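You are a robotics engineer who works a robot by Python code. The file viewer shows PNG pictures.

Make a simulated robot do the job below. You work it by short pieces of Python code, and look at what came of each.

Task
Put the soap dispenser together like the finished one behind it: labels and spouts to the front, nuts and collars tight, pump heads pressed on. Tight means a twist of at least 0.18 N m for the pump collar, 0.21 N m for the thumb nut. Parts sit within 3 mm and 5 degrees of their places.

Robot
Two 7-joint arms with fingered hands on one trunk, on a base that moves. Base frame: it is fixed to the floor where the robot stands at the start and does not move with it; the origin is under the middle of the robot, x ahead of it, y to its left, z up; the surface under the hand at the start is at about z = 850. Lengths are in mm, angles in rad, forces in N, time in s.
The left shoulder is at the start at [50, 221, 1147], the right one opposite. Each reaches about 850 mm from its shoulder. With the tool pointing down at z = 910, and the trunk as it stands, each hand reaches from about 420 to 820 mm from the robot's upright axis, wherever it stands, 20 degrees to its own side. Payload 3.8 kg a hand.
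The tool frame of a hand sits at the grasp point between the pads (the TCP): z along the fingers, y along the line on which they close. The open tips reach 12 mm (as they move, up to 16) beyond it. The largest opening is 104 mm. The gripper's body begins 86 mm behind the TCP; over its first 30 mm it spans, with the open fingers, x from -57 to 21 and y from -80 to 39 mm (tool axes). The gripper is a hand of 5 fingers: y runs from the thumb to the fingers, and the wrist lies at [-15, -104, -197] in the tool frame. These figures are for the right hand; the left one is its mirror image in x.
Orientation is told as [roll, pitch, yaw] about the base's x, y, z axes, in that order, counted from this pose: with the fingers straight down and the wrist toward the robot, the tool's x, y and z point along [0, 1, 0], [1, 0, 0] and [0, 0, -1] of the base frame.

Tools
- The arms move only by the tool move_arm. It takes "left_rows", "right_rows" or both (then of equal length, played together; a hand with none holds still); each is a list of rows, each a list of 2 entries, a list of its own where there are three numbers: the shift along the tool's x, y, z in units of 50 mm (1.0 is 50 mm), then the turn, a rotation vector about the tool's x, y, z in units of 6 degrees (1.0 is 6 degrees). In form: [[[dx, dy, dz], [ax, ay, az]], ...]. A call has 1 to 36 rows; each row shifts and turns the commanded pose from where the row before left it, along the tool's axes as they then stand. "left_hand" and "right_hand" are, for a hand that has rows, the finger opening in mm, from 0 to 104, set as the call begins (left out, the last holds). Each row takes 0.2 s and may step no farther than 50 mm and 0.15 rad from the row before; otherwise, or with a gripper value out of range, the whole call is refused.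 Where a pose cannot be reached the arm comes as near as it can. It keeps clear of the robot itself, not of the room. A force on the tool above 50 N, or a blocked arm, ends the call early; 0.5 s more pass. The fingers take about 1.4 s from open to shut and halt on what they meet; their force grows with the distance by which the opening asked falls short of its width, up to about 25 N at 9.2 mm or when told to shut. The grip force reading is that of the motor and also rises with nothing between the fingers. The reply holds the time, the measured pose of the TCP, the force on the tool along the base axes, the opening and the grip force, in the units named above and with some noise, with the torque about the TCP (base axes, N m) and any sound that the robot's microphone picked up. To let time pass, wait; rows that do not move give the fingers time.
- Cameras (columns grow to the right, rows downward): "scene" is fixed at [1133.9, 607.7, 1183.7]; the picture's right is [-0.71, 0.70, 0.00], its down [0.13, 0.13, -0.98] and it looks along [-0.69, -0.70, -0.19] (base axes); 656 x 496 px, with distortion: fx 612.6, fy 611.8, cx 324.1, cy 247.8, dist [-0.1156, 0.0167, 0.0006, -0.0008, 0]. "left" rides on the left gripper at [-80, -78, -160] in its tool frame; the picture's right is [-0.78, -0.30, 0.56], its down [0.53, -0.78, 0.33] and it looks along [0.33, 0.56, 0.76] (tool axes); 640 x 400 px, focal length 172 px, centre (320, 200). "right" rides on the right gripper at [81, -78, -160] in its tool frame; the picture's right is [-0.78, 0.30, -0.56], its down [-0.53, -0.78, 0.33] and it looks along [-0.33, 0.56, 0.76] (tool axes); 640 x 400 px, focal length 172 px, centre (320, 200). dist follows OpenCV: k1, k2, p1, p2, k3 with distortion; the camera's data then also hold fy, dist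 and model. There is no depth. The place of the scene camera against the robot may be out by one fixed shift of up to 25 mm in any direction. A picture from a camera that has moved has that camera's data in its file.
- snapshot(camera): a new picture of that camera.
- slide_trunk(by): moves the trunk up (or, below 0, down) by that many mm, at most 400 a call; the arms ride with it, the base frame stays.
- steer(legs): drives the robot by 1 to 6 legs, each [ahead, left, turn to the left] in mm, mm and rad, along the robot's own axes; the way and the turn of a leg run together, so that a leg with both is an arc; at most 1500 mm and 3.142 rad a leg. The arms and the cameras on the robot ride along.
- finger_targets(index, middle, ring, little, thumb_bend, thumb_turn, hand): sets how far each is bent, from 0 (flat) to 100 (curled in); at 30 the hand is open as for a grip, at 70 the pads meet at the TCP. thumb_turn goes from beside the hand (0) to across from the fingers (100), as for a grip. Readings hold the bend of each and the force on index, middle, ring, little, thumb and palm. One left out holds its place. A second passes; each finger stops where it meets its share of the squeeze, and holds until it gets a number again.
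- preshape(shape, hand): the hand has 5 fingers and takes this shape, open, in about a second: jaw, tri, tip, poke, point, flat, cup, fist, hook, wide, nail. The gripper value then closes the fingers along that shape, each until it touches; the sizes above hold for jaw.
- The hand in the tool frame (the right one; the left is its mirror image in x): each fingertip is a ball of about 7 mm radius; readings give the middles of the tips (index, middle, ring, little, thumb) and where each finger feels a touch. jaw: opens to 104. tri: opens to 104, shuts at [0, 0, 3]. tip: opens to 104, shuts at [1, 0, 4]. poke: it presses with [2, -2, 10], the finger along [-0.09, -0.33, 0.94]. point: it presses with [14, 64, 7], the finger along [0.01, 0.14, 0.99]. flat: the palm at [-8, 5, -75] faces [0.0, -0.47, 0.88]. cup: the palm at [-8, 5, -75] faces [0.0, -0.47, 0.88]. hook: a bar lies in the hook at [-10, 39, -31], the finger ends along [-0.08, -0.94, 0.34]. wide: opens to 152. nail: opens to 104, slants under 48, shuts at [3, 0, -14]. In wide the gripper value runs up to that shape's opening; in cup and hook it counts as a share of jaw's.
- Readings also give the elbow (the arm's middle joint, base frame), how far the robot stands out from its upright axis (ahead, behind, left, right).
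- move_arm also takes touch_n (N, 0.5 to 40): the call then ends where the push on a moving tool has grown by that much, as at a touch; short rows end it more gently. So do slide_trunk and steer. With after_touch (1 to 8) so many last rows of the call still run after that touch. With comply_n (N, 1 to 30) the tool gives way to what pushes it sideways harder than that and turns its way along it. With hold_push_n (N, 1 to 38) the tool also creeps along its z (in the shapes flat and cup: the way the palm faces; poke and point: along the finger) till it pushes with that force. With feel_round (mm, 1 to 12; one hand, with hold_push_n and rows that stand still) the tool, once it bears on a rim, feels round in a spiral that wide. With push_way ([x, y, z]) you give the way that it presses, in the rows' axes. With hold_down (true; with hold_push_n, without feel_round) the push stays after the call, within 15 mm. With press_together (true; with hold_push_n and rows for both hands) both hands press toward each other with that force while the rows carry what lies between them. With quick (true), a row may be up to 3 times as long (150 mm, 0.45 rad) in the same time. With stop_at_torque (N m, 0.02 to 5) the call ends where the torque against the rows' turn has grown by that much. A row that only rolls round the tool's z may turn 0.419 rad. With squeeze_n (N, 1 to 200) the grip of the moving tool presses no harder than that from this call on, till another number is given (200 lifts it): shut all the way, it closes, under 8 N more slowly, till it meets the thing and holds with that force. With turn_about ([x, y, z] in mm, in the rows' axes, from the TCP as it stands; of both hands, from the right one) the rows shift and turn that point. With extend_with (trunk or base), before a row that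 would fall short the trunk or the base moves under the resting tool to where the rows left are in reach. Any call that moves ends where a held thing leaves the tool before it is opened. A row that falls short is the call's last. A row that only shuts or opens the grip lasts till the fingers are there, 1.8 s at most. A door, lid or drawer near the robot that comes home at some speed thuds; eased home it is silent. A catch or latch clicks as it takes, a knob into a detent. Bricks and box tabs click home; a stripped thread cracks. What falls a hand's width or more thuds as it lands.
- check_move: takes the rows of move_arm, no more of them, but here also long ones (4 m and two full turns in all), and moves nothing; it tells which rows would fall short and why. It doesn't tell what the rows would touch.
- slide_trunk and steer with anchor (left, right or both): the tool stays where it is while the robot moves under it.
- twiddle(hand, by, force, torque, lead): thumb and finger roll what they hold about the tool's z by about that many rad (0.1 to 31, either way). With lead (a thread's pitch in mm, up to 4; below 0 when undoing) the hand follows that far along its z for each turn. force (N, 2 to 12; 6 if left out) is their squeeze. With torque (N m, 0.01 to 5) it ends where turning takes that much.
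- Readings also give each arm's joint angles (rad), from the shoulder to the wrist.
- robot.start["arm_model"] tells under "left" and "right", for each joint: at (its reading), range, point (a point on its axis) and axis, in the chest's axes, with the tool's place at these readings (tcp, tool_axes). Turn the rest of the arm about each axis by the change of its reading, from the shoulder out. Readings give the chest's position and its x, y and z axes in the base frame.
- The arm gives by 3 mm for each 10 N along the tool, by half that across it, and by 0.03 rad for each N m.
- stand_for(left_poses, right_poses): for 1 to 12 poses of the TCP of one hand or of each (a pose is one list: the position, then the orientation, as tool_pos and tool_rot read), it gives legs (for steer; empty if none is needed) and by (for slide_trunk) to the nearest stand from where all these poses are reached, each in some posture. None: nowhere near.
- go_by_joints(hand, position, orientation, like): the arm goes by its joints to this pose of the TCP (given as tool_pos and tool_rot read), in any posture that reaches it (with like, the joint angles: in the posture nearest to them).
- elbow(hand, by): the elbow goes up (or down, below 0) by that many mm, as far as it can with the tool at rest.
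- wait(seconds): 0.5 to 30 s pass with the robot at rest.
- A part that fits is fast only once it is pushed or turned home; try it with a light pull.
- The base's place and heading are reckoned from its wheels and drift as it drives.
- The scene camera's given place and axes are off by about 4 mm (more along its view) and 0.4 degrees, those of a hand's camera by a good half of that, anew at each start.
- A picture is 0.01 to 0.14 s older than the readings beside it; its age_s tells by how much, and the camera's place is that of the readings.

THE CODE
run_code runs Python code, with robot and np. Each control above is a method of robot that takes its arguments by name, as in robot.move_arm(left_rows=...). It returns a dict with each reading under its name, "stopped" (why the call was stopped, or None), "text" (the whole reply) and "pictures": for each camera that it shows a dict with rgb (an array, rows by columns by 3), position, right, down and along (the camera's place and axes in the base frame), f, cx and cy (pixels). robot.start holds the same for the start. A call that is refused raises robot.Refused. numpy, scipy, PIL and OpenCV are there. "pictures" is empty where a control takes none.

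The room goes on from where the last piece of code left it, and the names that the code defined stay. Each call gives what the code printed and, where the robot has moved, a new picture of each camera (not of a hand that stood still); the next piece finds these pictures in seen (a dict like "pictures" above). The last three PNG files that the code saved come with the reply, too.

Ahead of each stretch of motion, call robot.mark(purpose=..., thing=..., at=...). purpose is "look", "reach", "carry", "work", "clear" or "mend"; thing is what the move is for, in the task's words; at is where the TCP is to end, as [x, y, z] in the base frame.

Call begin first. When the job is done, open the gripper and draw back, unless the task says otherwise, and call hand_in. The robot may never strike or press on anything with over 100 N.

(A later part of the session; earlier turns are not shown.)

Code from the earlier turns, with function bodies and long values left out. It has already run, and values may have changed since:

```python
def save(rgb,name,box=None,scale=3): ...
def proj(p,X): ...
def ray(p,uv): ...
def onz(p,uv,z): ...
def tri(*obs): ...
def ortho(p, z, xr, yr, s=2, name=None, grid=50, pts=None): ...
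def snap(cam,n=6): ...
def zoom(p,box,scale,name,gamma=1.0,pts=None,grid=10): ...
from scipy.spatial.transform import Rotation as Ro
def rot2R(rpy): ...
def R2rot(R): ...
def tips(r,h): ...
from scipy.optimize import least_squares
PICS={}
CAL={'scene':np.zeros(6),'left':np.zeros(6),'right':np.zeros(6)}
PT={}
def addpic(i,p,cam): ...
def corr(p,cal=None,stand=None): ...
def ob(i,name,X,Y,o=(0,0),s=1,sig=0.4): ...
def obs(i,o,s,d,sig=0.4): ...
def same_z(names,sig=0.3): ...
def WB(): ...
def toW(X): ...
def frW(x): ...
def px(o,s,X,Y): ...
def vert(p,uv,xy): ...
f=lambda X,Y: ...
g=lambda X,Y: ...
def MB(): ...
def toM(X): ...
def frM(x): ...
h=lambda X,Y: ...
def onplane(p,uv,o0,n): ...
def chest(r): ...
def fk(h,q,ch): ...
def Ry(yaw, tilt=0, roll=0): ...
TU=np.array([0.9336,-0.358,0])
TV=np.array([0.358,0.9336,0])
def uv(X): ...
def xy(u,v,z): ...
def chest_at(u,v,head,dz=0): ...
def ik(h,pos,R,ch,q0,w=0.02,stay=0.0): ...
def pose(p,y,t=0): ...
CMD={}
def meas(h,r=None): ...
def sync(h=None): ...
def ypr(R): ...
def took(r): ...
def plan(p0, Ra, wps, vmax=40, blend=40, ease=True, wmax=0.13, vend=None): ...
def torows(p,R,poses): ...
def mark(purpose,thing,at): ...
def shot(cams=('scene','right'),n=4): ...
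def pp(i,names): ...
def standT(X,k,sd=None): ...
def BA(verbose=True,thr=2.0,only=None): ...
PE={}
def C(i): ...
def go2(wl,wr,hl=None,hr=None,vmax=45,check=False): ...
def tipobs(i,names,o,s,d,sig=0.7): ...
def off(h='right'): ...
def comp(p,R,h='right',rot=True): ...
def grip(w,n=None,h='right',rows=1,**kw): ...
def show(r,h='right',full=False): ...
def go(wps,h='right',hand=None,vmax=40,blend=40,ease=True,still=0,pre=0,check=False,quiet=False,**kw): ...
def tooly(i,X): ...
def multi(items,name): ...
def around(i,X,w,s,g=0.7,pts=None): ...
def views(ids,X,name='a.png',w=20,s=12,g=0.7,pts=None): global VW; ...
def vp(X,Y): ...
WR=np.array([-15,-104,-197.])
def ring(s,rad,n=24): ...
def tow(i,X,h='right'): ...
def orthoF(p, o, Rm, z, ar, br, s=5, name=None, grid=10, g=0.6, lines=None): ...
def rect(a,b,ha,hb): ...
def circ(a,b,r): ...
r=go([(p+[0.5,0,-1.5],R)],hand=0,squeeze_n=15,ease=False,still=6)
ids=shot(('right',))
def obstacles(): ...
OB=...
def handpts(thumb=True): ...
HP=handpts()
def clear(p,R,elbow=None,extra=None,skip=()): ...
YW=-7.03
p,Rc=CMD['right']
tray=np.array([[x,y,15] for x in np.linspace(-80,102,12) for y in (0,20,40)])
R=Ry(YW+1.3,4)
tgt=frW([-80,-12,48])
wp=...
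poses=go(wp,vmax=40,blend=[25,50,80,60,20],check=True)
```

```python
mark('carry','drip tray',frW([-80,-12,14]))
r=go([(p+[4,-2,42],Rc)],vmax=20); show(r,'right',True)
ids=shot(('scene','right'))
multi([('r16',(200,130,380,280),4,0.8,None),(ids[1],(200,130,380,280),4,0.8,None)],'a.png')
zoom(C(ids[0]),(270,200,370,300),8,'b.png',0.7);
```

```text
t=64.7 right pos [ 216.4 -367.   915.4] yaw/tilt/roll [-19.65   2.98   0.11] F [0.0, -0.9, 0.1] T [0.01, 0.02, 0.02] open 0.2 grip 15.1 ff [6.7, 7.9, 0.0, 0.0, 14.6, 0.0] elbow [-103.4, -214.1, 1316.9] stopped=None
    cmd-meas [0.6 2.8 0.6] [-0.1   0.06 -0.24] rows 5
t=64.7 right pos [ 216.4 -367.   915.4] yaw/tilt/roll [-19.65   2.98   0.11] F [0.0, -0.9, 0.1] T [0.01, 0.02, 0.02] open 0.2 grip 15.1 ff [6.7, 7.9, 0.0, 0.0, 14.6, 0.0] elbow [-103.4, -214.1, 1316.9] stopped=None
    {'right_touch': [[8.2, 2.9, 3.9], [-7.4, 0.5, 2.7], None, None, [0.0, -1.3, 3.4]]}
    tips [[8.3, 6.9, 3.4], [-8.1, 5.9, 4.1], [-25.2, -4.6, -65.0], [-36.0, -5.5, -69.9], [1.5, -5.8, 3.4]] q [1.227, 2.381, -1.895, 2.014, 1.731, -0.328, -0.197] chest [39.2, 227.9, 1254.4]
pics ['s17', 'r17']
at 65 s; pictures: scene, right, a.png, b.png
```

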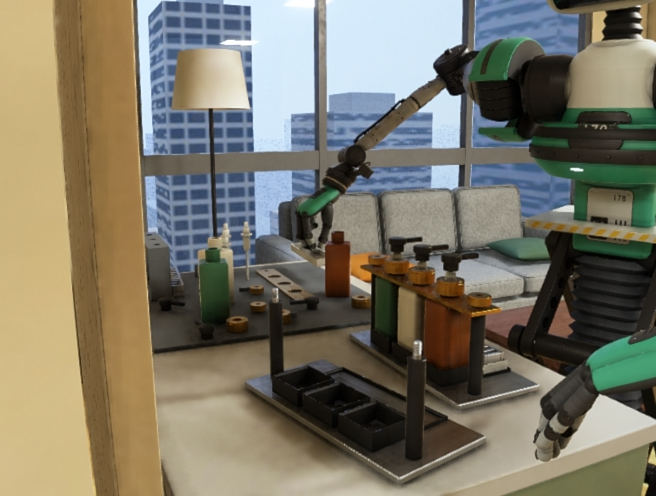

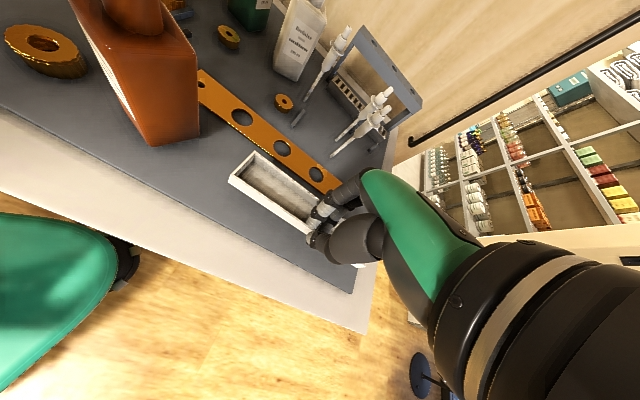

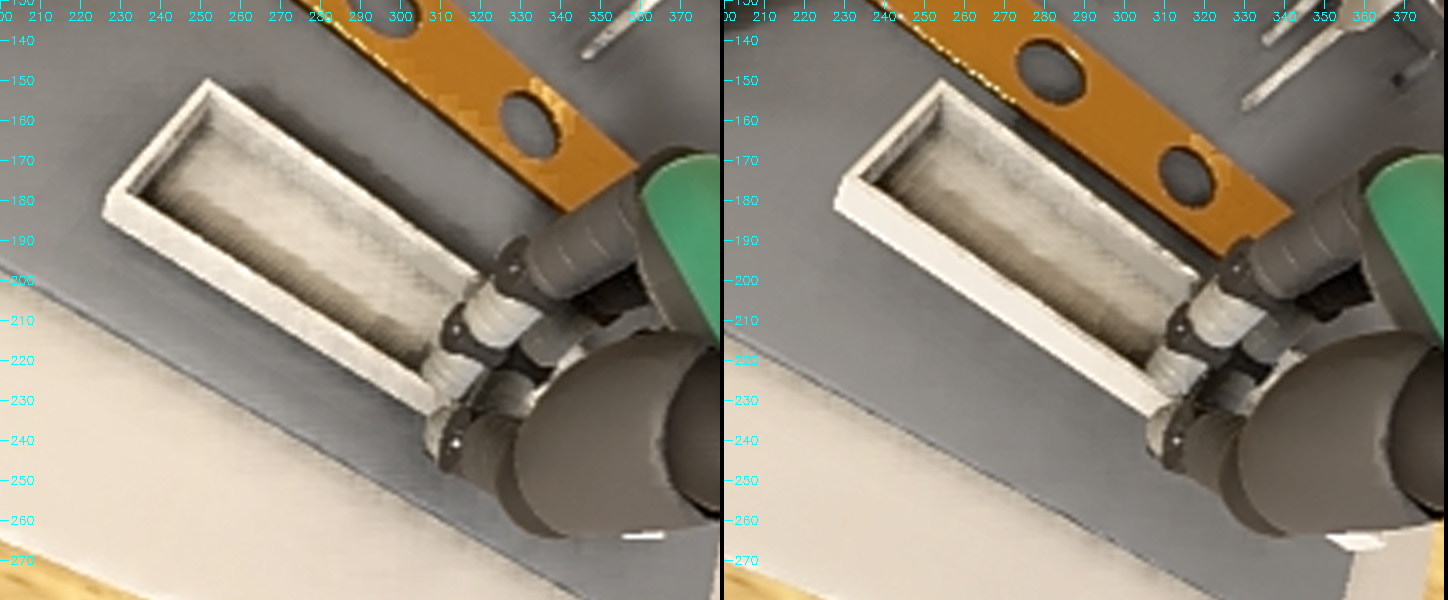

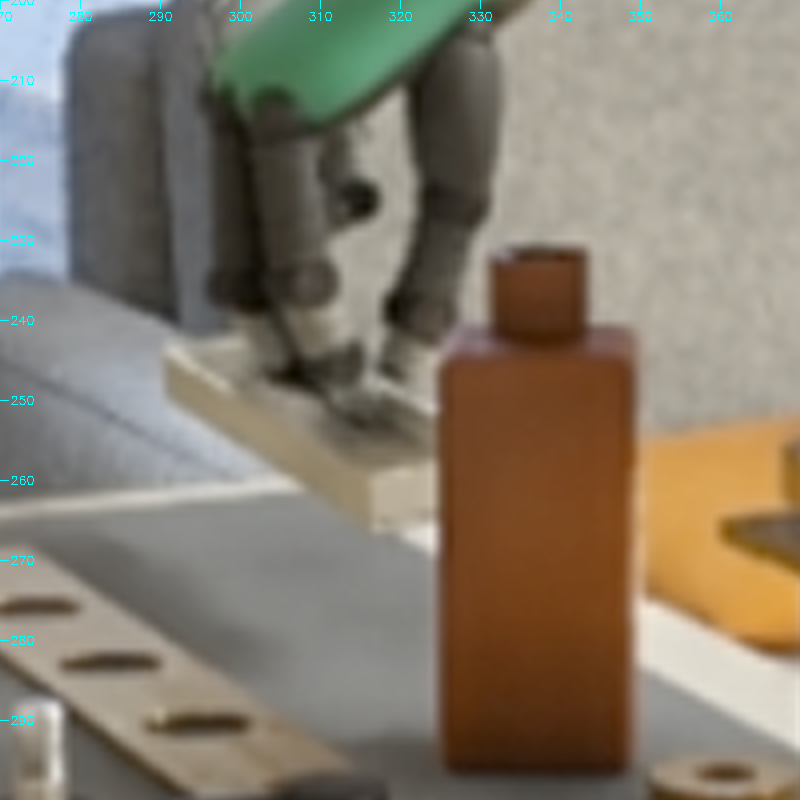

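```python
R=Ry(YW+0.5,4); tgt=frW([-80,-12,48])
wp=[([295,-345,1035],Ry(-12,3)),([590,-60,1055],R),(np.r_[tgt[:2]+[12,0],1045],R),(np.r_[tgt[:2]+[6,0],960],R),(tgt,R)]
go(wp,vmax=38,blend=[50,80,60,20],check=True)
r=go(wp,vmax=38,blend=[50,80,60,20]); show(r,'right',True)
print(clear(*meas('right'),r['right_elbow']))
ids=shot(('scene','right','left'))
zoom(C(ids[0]),(290,290,480,450),8,'a.png',0.7)
zoom(C(ids[1]),(190,120,400,310),7,'b.png',0.7)
zoom(C(ids[2]),(240,0,400,160),8,'c.png',0.7);
```

```text
26 every row is in reach
t=70.3 right pos [604.5 157.7 904.5] yaw/tilt/roll [-6.36  4.01  0.29] F [-0.1, 0.3, -0.2] T [0.02, 0.02, 0.04] open 0.2 grip 15.2 ff [6.2, 8.9, 0.0, 0.0, 15.1, 0.0] elbow [310.8, -110.0, 1113.8] stopped=None
    cmd-meas [ 0.4 -1.4  2.3] [-0.29  0.02 -0.15] rows 26
t=70.3 right pos [604.5 157.7 904.5] yaw/tilt/roll [-6.36  4.01  0.29] F [-0.1, 0.3, -0.2] T [0.02, 0.02, 0.04] open 0.2 grip 15.2 ff [6.2, 8.9, 0.0, 0.0, 15.1, 0.0] elbow [310.8, -110.0, 1113.8] stopped=None
    {'right_touch': [[9.1, 1.8, 3.2], [-6.5, 0.4, 3.4], None, None, [-0.7, -2.1, 3.6]]}
    tips [[8.3, 6.9, 3.4], [-7.3, 4.8, 3.8], [-24.9, -4.3, -64.7], [-38.0, -4.9, -70.2], [-0.2, -6.0, 3.8]] q [1.049, 0.503, -1.253, 1.583, 0.557, -1.34, 1.164] chest [39.4, 228.0, 1253.9]
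{'mhead': 21, 'mplate': 23, 'mcollar': 26, 'mspout': 46}
pics ['s18', 'r18', 'l18']
at 70 s; pictures: scene, right, a.png, b.png, c.png
```

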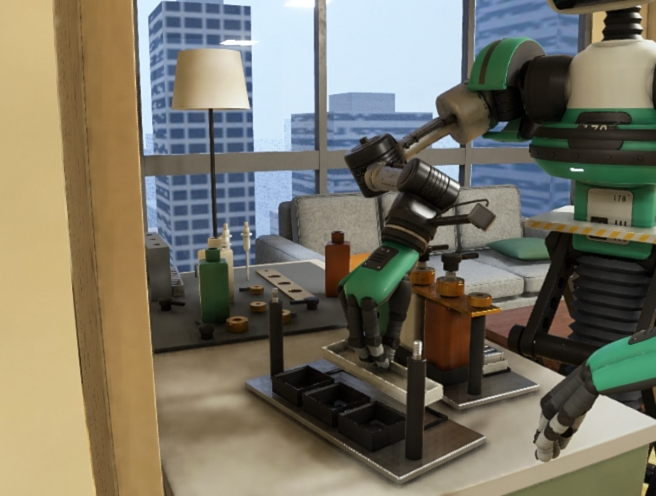

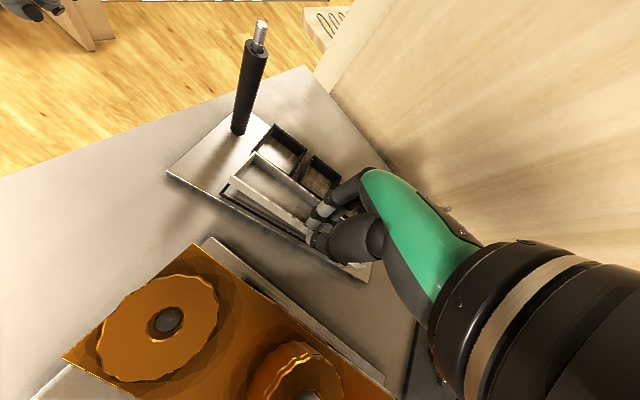

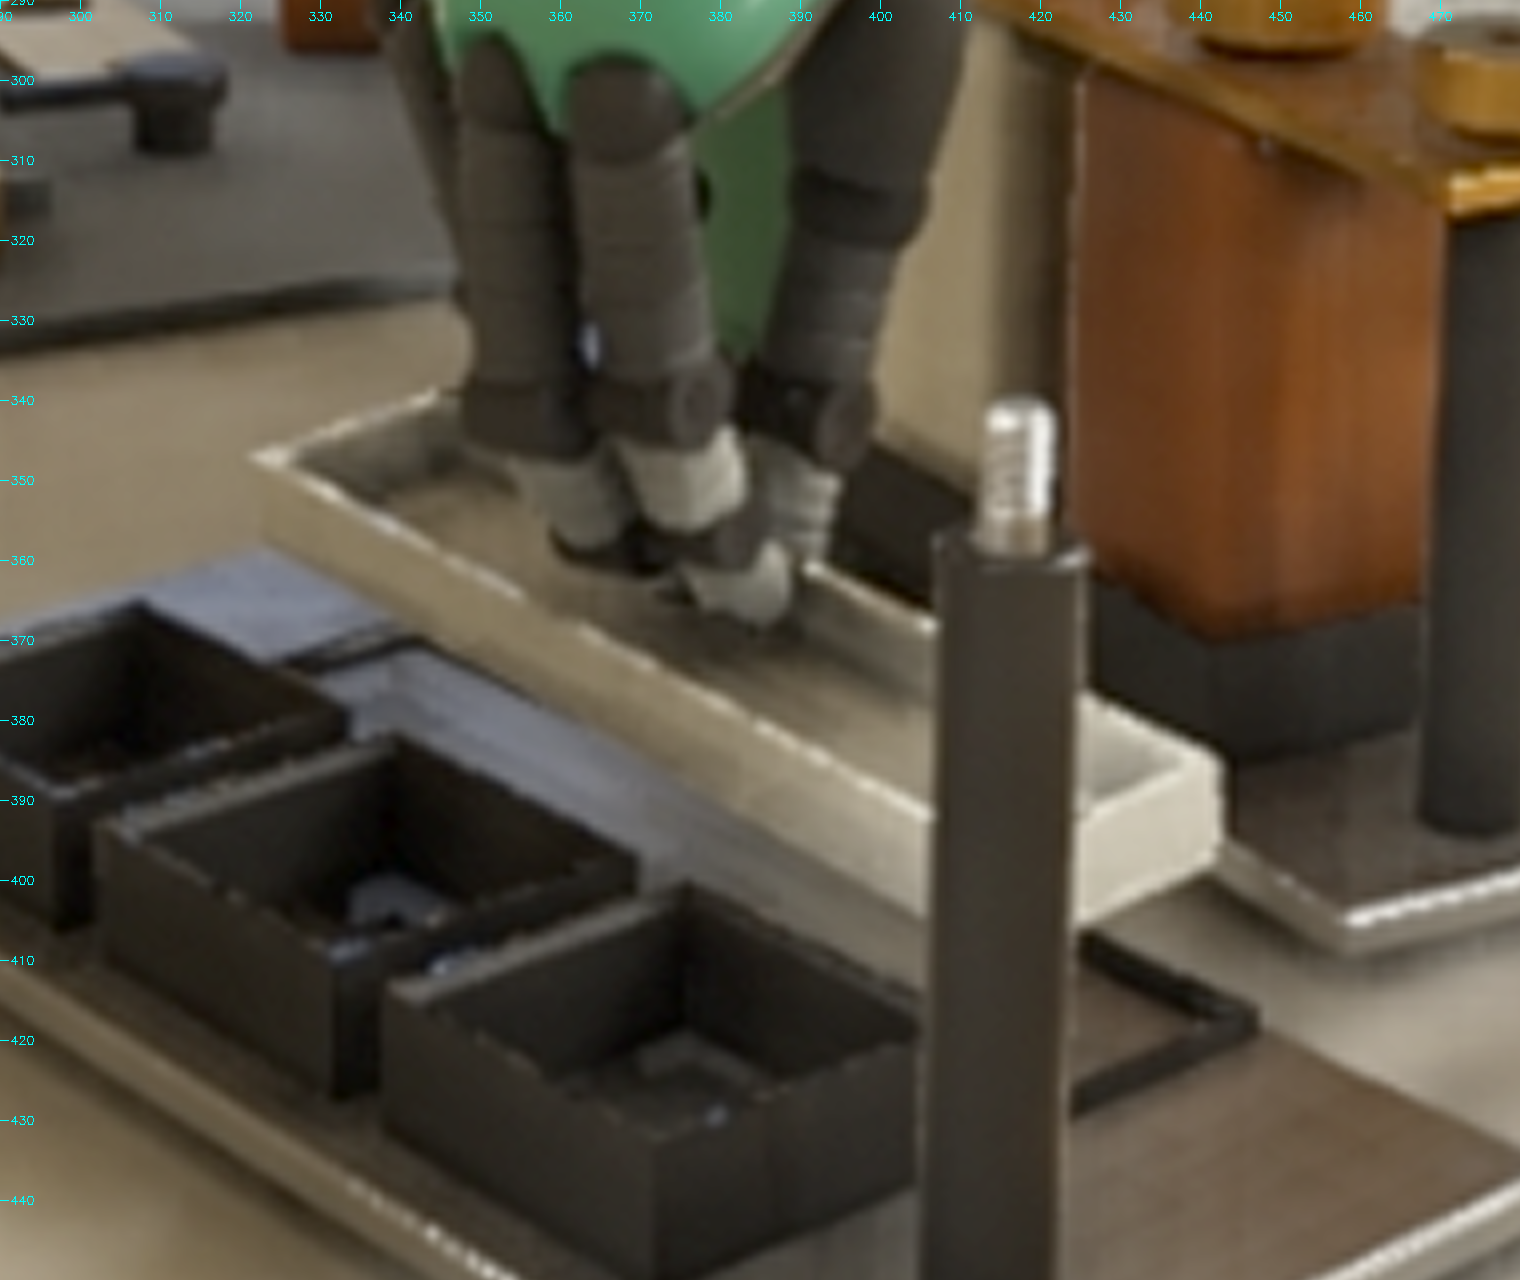

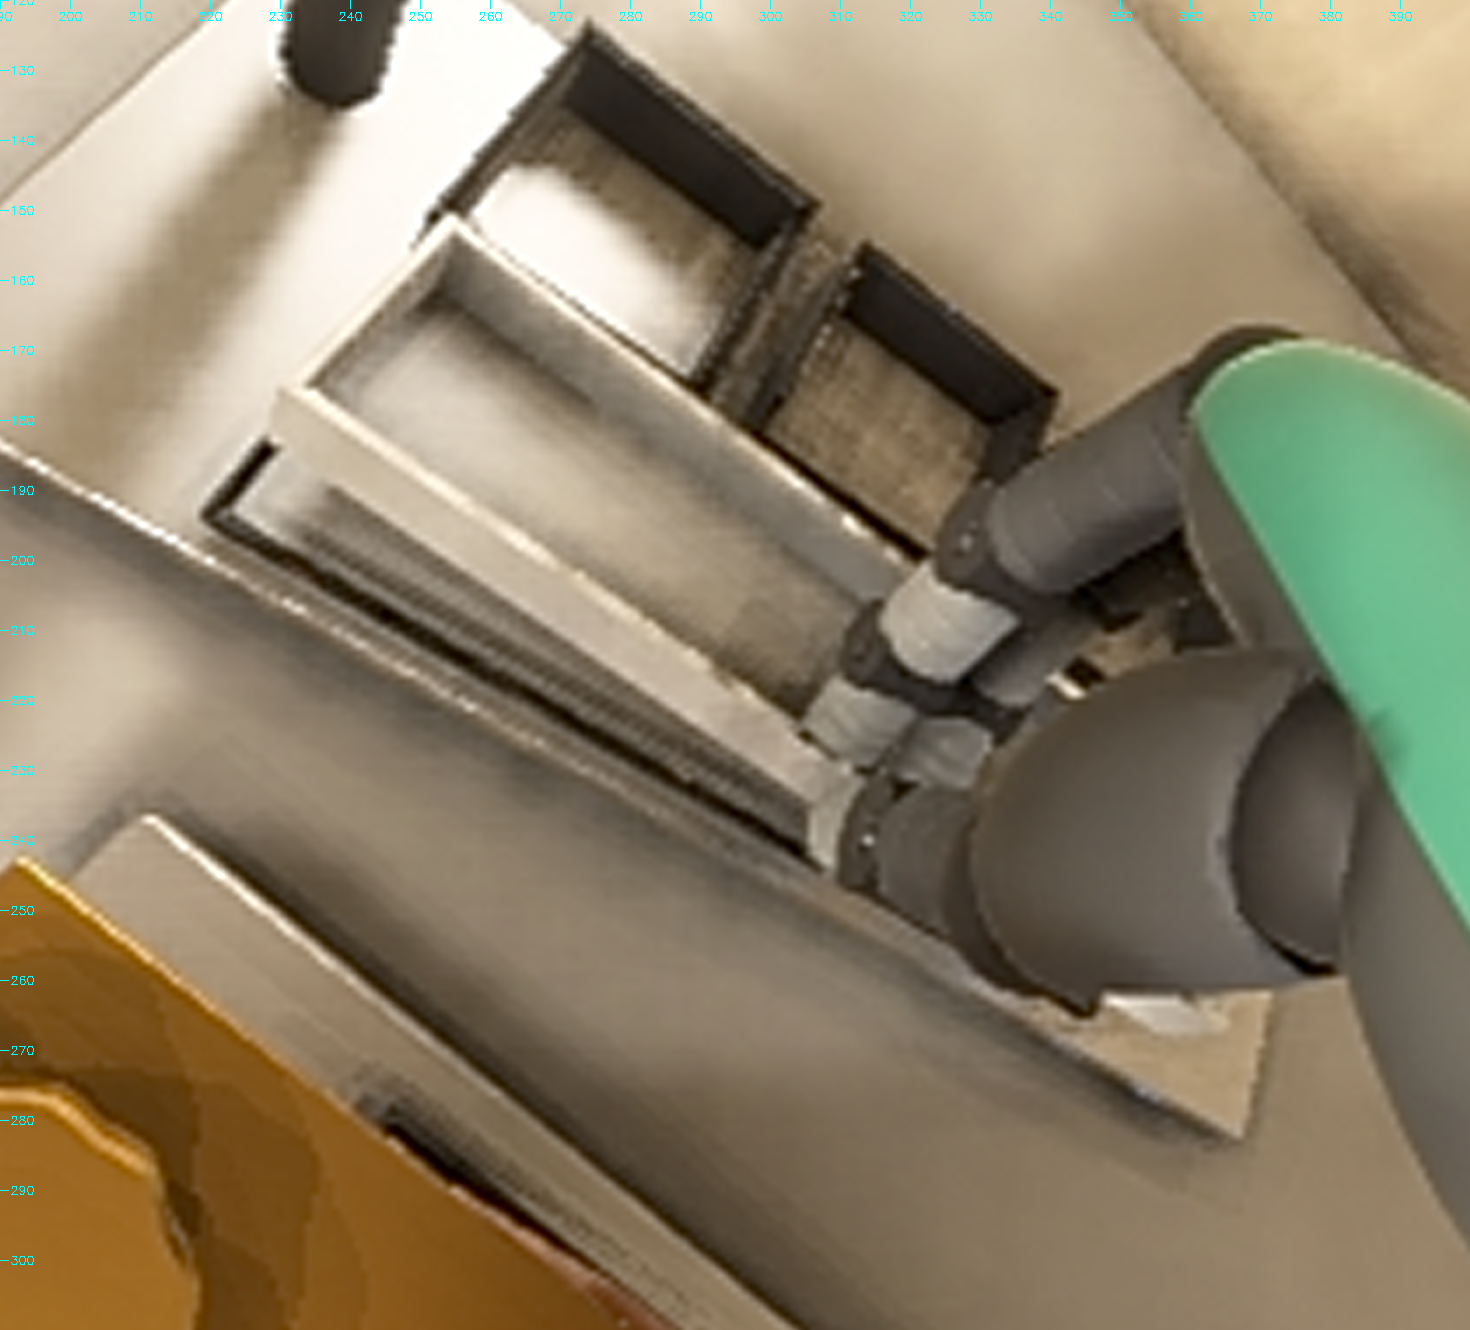

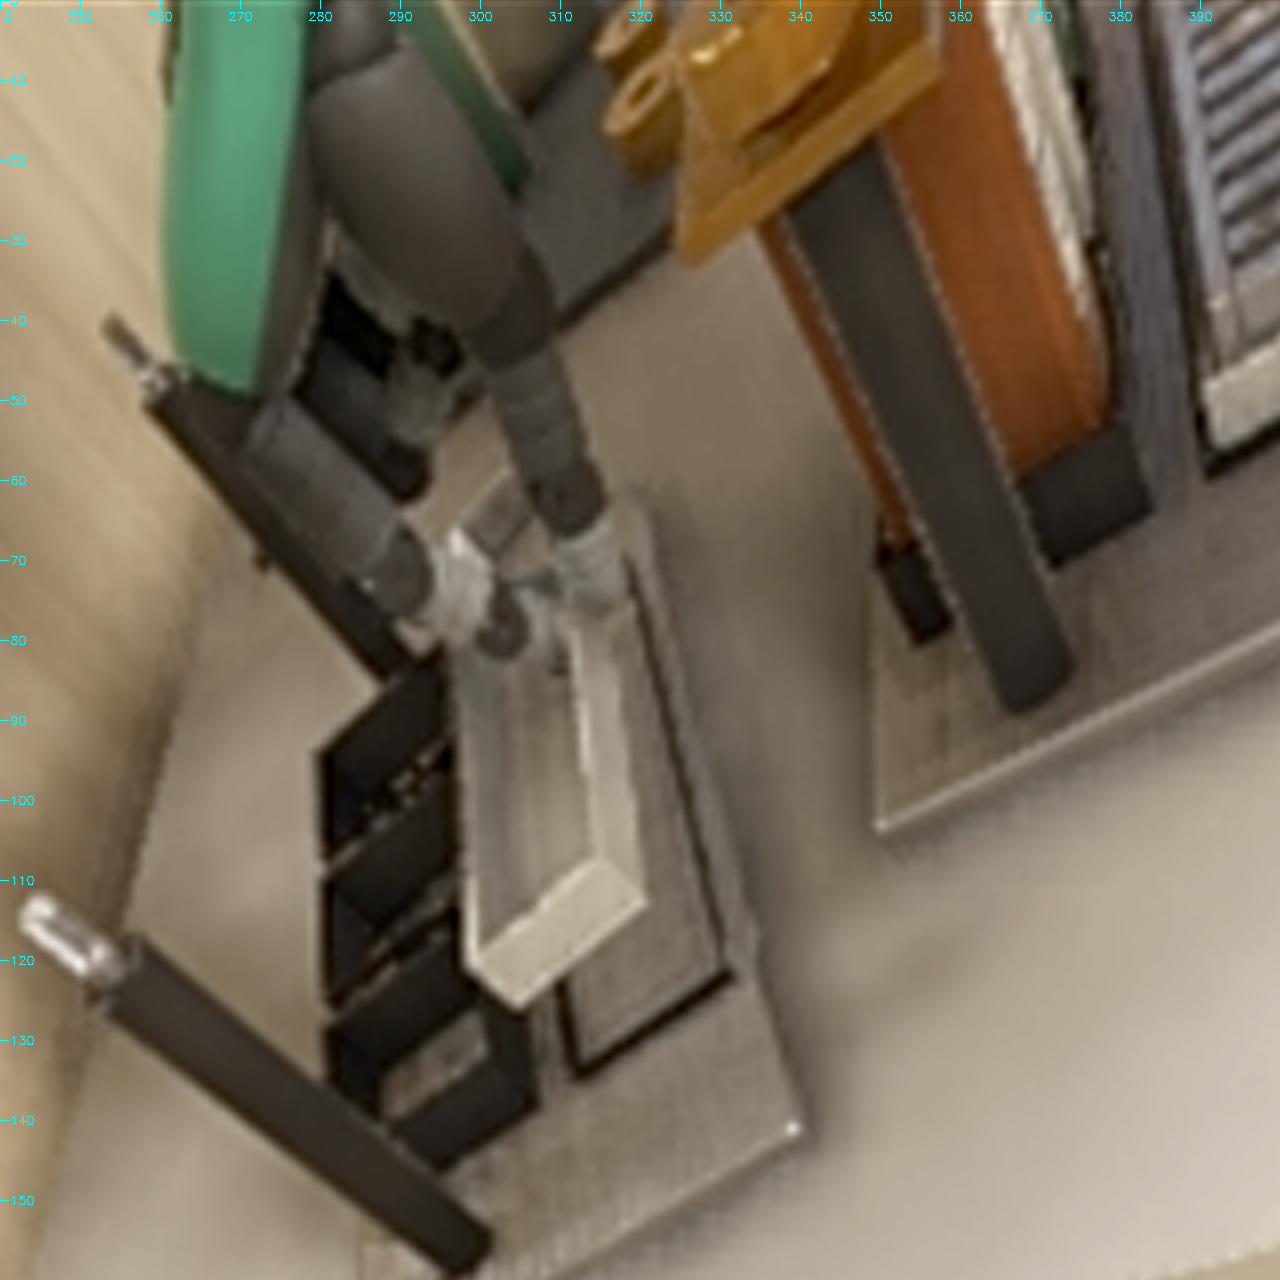

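```python
def reg(i,o,s,d,sig=0.35):
    X=np.array([PT[k] for k in d]); u=np.array([px(o,s,*v) for v in d.values()]); cam=PICS[i]['cam']
    f=lambda e:np.r_[((proj(corr(PICS[i],{cam:CAL[cam]+e}),X)-u)/sig).ravel(),e/np.r_[[0.6]*3,[0.003]*3]]
    e=least_squares(f,np.zeros(6)).x; PE[i]=e
    print(i,'reg',e[:3].round(2),np.degrees(e[3:]).round(2),'res',(proj(C(i),X)-u).round(1).tolist())
def fitrigid(items,x0,model,free=(),fp0=(),prior=None):
    # items: (pic,origin,scale,{key:(X,Y[,sig])}); model(key,fp)->local point; pose in W frame
    o,Rw=WB()
    def f(x):
        Rm=Ro.from_rotvec(x[3:6]).as_matrix(); r=[]
        for i,oo,s,d in items:
            for k,v in d.items():
                X=o+Rw@(x[:3]+Rm@np.asarray(model(k,x[6:]),float))
                r+=list((proj(C(i),X)-px(oo,s,v[0],v[1]))/(v[2] if len(v)>2 else 0.4))
        if prior: r+=list(prior(x))
        return np.array(r)
    res=least_squares(f,np.r_[x0,fp0],loss='soft_l1',f_scale=2); x=res.x
    print('pos W',x[:3].round(2),'rot(a,b,z) deg',np.degrees(x[3:6]).round(2),'params',x[6:].round(2),'res/sig',f(x).round(1))
    return x
def boxm(k,fp): return [fp[0]/2*(1 if k[1]=='B' else -1),fp[1]/2*(1 if k[2]=='L' else -1),fp[2] if k[0]=='t' else 0]
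reg('r18',(190,120),7,dict(frFL=(200,516),s3BL=(587,20),s3BR=(820,207),bFR=(1243,1138),mBL=(150,815)))
reg('l18',(240,0),8,dict(bFL=(797,1129),frFL=(735,974),frBL=(580,1083),mBL=(877,826),s1BR=(314,752)))
x=fitrigid([('s18',(290,290),8,dict(tBR=(250,457),tFR=(437,390),tFL=(1222,760),bFL=(1222,855),bBR=(253,540,0.8))),
 ('r18',(190,120),7,dict(tBL=(452,213),tFL=(284,385),bFL=(268,436),tFR=(1230,1022,1.0))),
 ('l18',(240,0),8,dict(tBL=(470,965),tFL=(597,857),bFL=(648,903),bBL=(518,1010)))],[-61,0,30,0,0,0],boxm,fp0=[40,180,18])
```

```text
r18 reg [ 0.14 -0.29 -0.28] [-0.01  0.08  0.23] res [[0.2, -0.1], [-0.1, 0.1], [0.5, 0.0], [-0.0, 0.0], [-0.4, -0.1]]
l18 reg [-0.47 -0.53  0.03] [ 0.13 -0.15  0.05] res [[0.4, -0.4], [-0.5, -0.5], [-0.9, -0.3], [0.1, 0.7], [0.6, 0.1]]
pos W [-63.05  -0.89  28.54] rot(a,b,z) deg [-0.32  5.07 -3.01] params [ 39.47 179.94  15.29] res/sig [-1.4 -0.   1.4 -0.2 -3.  -1.  -2.5  0.3 -0.1  0.5 -0.6 -0.3 -0.6 -0.  -1.2 -0.3  0.   0.1  0.9  0.3  1.5  0.  -0.5  0.2  0.2 -1.4]
at 70 s; pictures: none, as the robot has not moved
```

```python
def retarget(x,pos,rotv=None,r=None):
    # hand pose that brings the object (pose x in W) to pos with rotation rotv (deg; default: same lean, no yaw)
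    o,Rw=WB(); p,R=meas('right',r)
    R1=Ro.from_rotvec(x[3:6]).as_matrix()
    R2=Ro.from_rotvec([0,0,-x[5]]).as_matrix()@R1 if rotv is None else Ro.from_rotvec(np.radians(rotv)).as_matrix()
    D=Rw@R2@R1.T@Rw.T
    return frW(pos)+D@(p-frW(x[:3])),D@R
pt,Rt=retarget(x,[-61.3,0,10]); print(pt,ypr(Rt),clear(pt-[0,0,9],Rt,r['right_elbow']))
r=go([comp(pt,Rt)],vmax=6,touch_n=3); show(r,'right',True)
ids=shot(('scene','right','left'))
def boxpts(x,dims):
    o,Rw=WB(); Rm=Ro.from_rotvec(x[3:6]).as_matrix()
    return np.array([o+Rw@(x[:3]+Rm@boxm(k,dims)) for k in ['tBL','tBR','tFL','tFR','bBL','bBR','bFL','bFR']])
xe=np.r_[-61.3,0,10,0,np.radians(5),0]; P=np.vstack([boxpts(xe,x[6:])]+[[PT[k]] for k in ['frFL','s3BL','s3BR','bFR','mBL','bFL','frBL','s1BR']])
zoom(C(ids[0]),(290,310,480,450),8,'a.png',0.7,pts=proj(C(ids[0]),P))
zoom(C(ids[1]),(190,120,400,310),7,'b.png',0.7,pts=proj(C(ids[1]),P))
zoom(C(ids[2]),(260,50,370,160),10,'c.png',0.7,pts=proj(C(ids[2]),P));
```

```text
[606.77 157.4  885.96] [-3.35  4.01  0.29] {'mhead': 13, 'mcollar': 20, 'mplate': 24, 'mspout': 37}
t=72.0 right pos [606.6 156.9 885.6] yaw/tilt/roll [-3.67  4.35 -0.11] F [-1.0, -0.7, 0.5] T [-0.02, 0.06, 0.03] open 0.2 grip 14.9 ff [6.5, 8.4, 0.1, 0.1, 15.5, 0.0] elbow [307.6, -109.3, 1110.2] stopped=None
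    cmd-meas [ 0.6 -0.9  2.7] [ 0.09 -0.35  0.14] rows 6
t=72.0 right pos [606.6 156.9 885.6] yaw/tilt/roll [-3.67  4.35 -0.11] F [-1.0, -0.7, 0.5] T [-0.02, 0.06, 0.03] open 0.2 grip 14.9 ff [6.5, 8.4, 0.1, 0.1, 15.5, 0.0] elbow [307.6, -109.3, 1110.2] stopped=None
    {'right_touch': [[7.6, 2.7, 3.0], [-12.2, 0.1, 3.2], None, None, [-0.9, -2.2, 4.5]]}
    tips [[8.3, 6.9, 3.4], [-12.4, 5.1, 3.1], [-24.9, -4.3, -64.7], [-38.0, -4.9, -70.2], [0.4, -7.4, 4.1]] q [1.031, 0.497, -1.265, 1.539, 0.559, -1.278, 1.112] chest [39.4, 228.2, 1253.9]
pics ['s19', 'r19', 'l19']
at 72 s; pictures: scene, right, a.png, b.png, c.png
```

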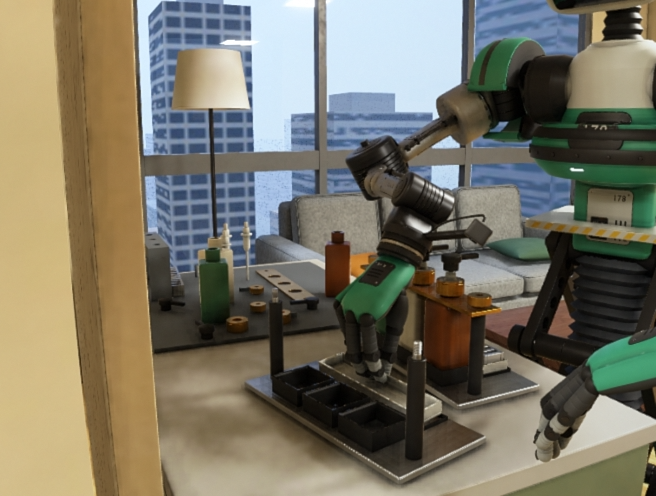

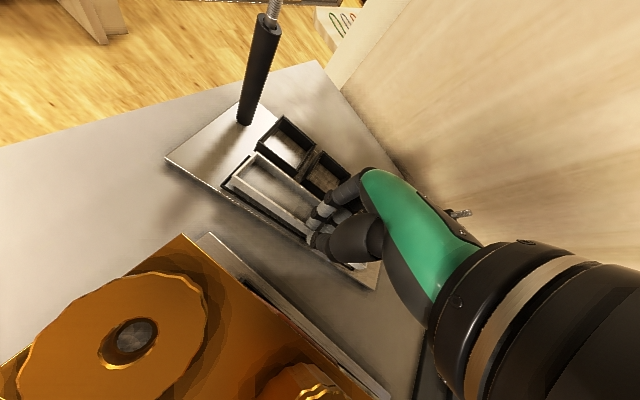

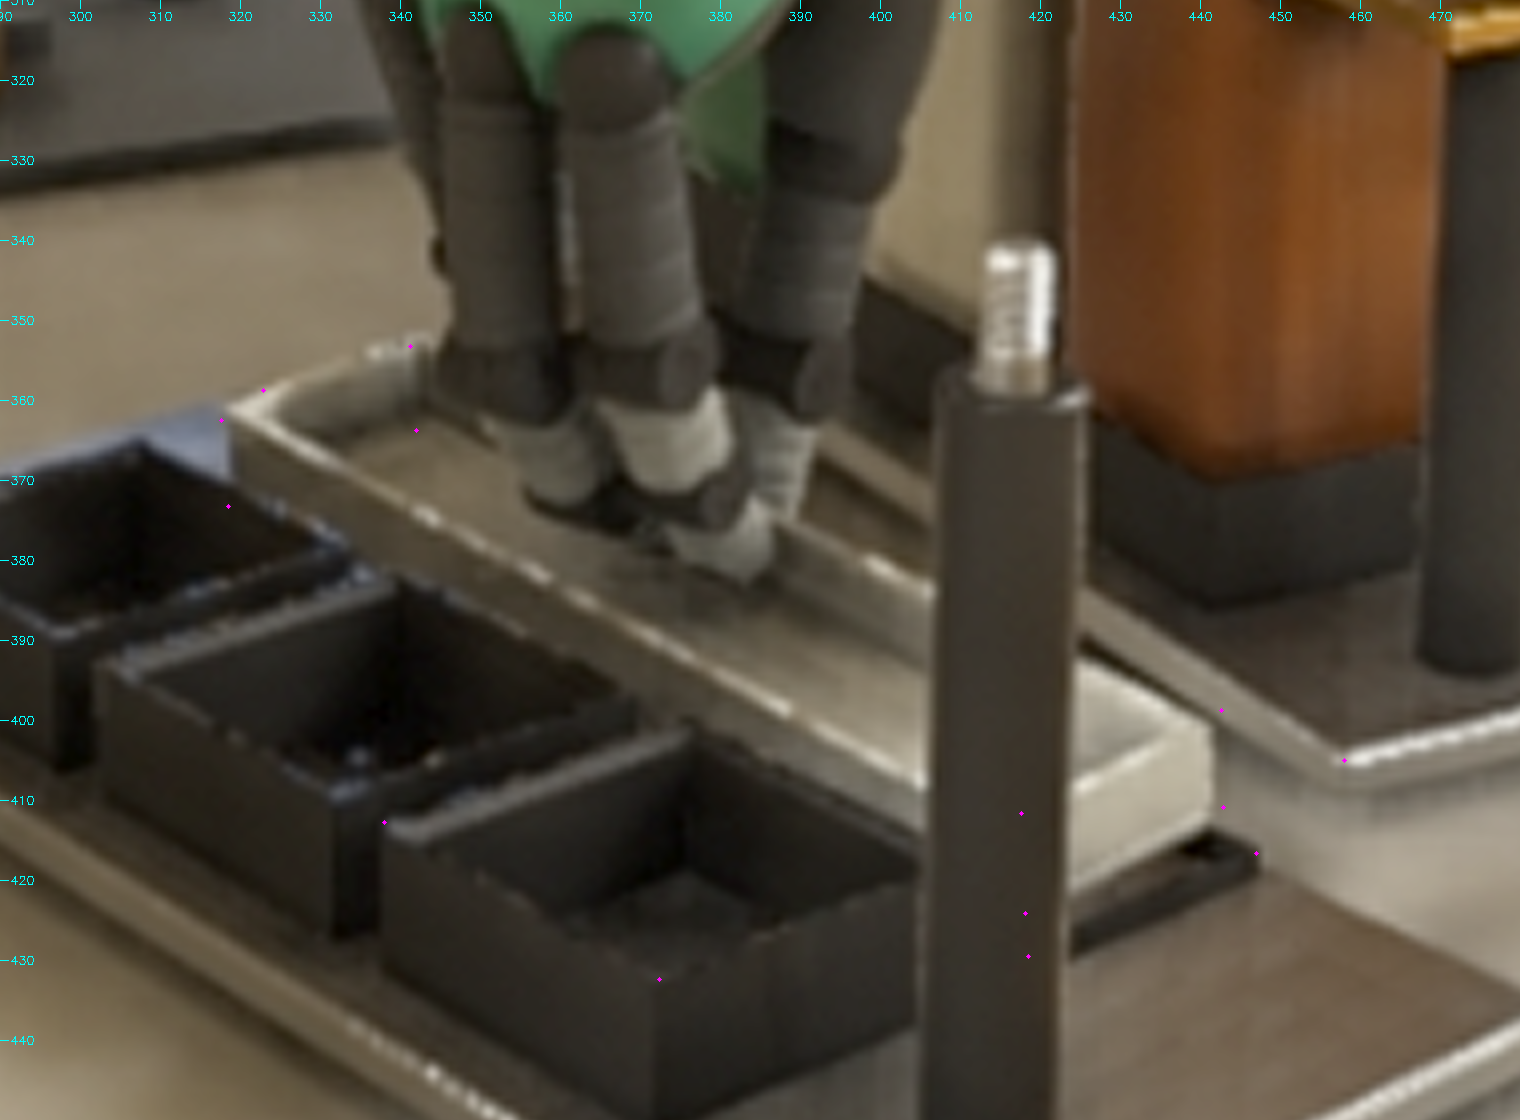

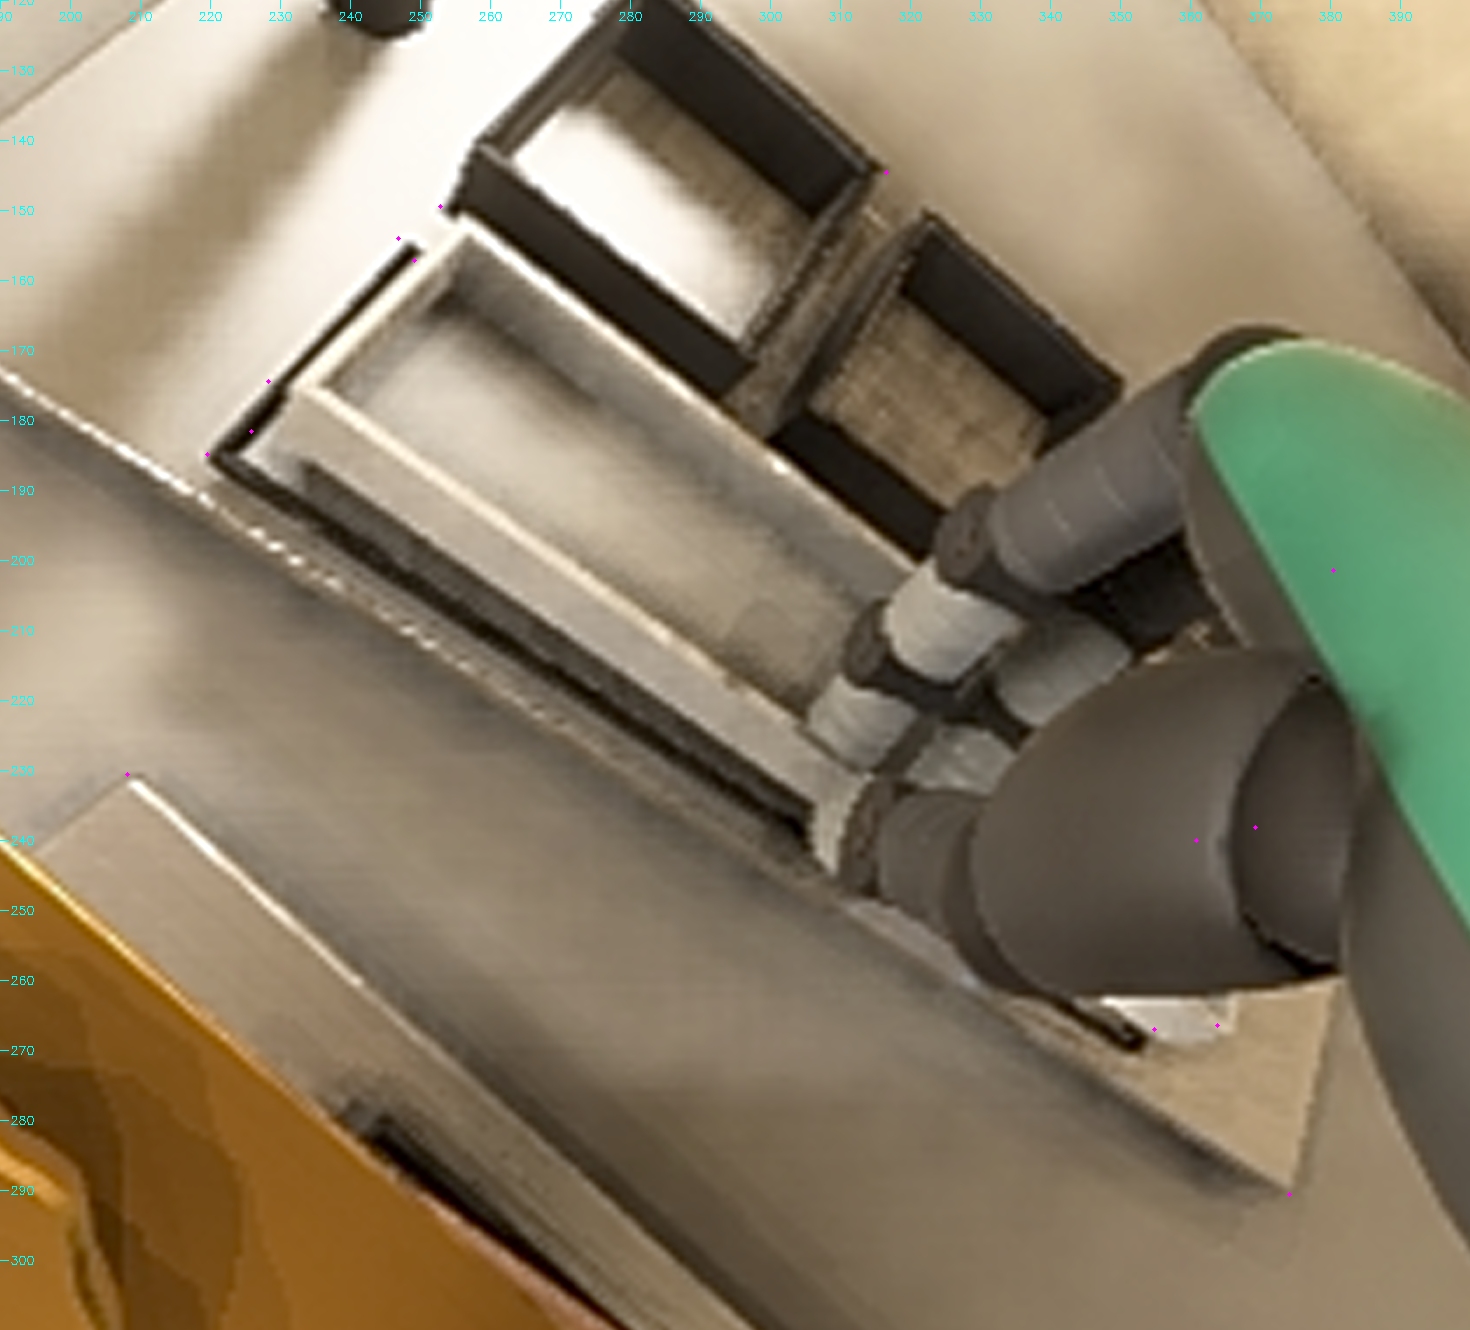

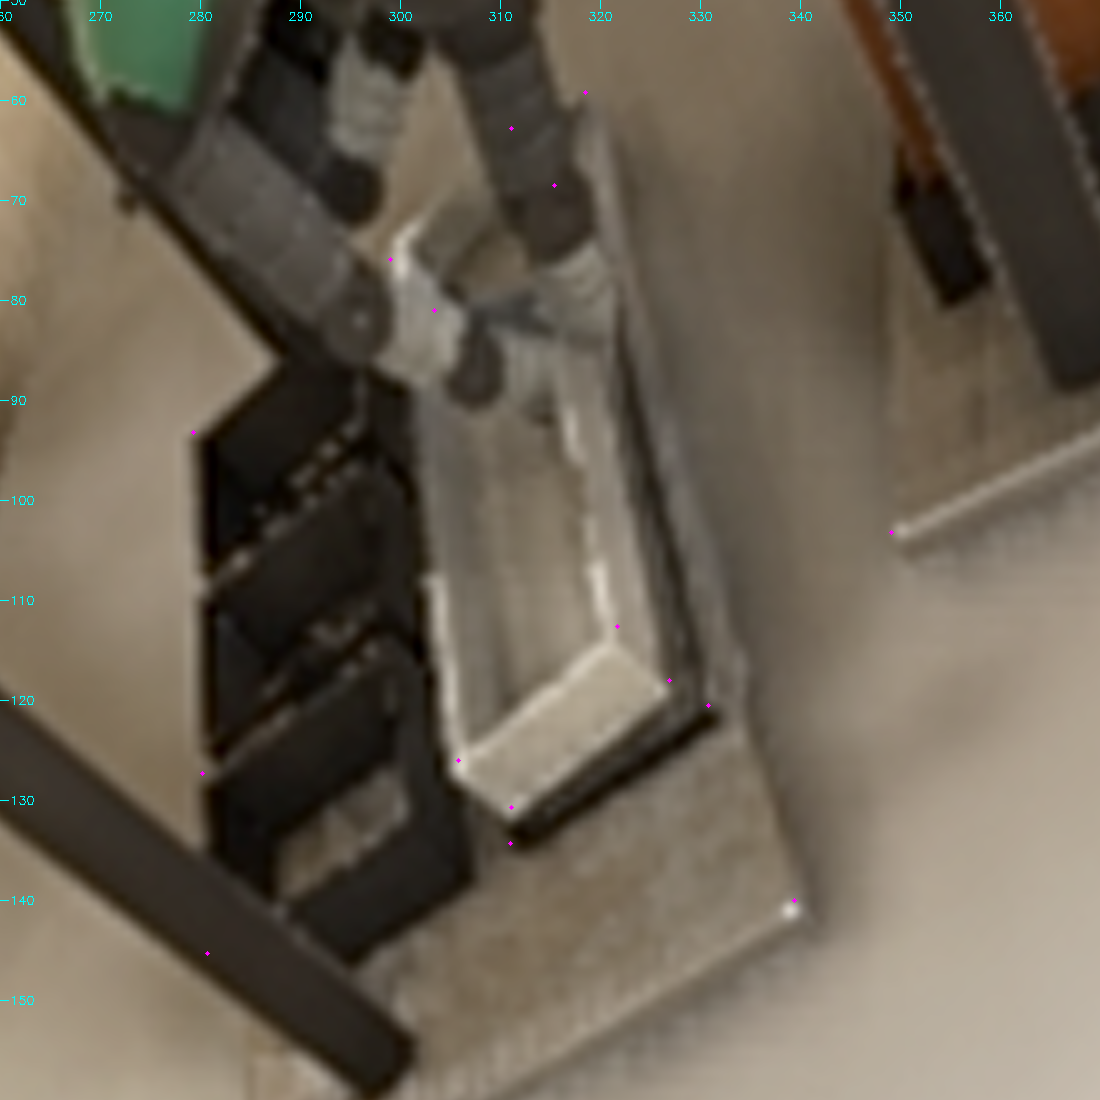

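```python
reg('r19',(190,120),7,dict(frFL=(206,459),s3BR=(884,170),bFR=(1293,1191),mBL=(131,779),frBL=(411,240),s3FL=(474,145)))
reg('l19',(260,50),10,dict(bFL=(795,909),frFL=(720,716),frBL=(520,853),mBL=(896,532),s1BR=(193,439)))
x=fitrigid([('s19',(290,310),8,dict(tBR=(226,409),tFR=(420,337,0.8),tFL=(1213,722),bFL=(1214,817))),
 ('r19',(190,120),7,dict(tBL=(462,214),tFL=(295,384),bFL=(276,436),tFR=(1234,1024,0.7))),
 ('l19',(260,50),10,dict(tBL=(448,768),tFL=(611,638),bFL=(671,691),bBL=(508,820),tBR=(394,245,0.8)))],[-61,0,10,0,0,0],boxm,fp0=[40,180,15.5],prior=lambda x:(x[6:]-[39.7,180,15.5])/0.4)
```

```text
r19 reg [-0.22 -0.31 -0.26] [-0.03 -0.05  0.15] res [[0.7, -0.2], [0.4, 0.4], [-0.0, 0.3], [0.2, -0.2], [-1.5, 0.2], [0.0, -0.4]]
l19 reg [-0.38 -0.48  0.05] [ 0.13 -0.13  0.03] res [[0.5, -0.3], [-0.7, -0.4], [-0.5, -0.4], [0.0, 0.7], [0.5, 0.1]]
pos W [-61.09  -1.78   9.82] rot(a,b,z) deg [-0.74  5.09 -1.24] params [ 39.72 179.67  15.6 ] res/sig [-1.4 -0.6 -0.8 -0.4 -2.8 -1.3 -2.8 -0.1 -0.  -0.3 -1.7 -0.2 -1.3 -0.6 -1.3  2.7  2.2  0.5  1.2  0.3 -0.8  0.5  0.7 -1.   0.1  1.1  0.1 -0.8  0.3]
at 72 s; pictures: none, as the robot has not moved
```

```python
def edges(x,dims,n=12,top_only=False):
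    P=dict(zip(['tBL','tBR','tFL','tFR','bBL','bBR','bFL','bFR'],boxpts(x,dims)))
    E=[('tBL','tBR'),('tBR','tFR'),('tFR','tFL'),('tFL','tBL')]
    if not top_only: E+=[('bFL','bFR'),('bFL','bBL'),('bFL','tFL'),('bBL','tBL'),('bBL','bBR'),('bBR','tBR')]
    return np.vstack([np.linspace(P[a],P[b],max(3,int(np.linalg.norm(P[a]-P[b])/6))) for a,b in E])
P=np.vstack([edges(x,x[6:]),edges(np.r_[-61.5,0,0,0,0,0],[47.2,187.2,5],top_only=True)])
multi([('s19',(310,345,355,385),14,0.7,proj(C('s19'),P)),('s19',(405,380,455,435),14,0.7,proj(C('s19'),P))],'a.png')
multi([('r19',(212,140,275,205),14,1.6,proj(C('r19'),P)),('r19',(335,250,380,290),14,1.0,proj(C('r19'),P))],'b.png')
```

```text
at 72 s; pictures: a.png, b.png
```

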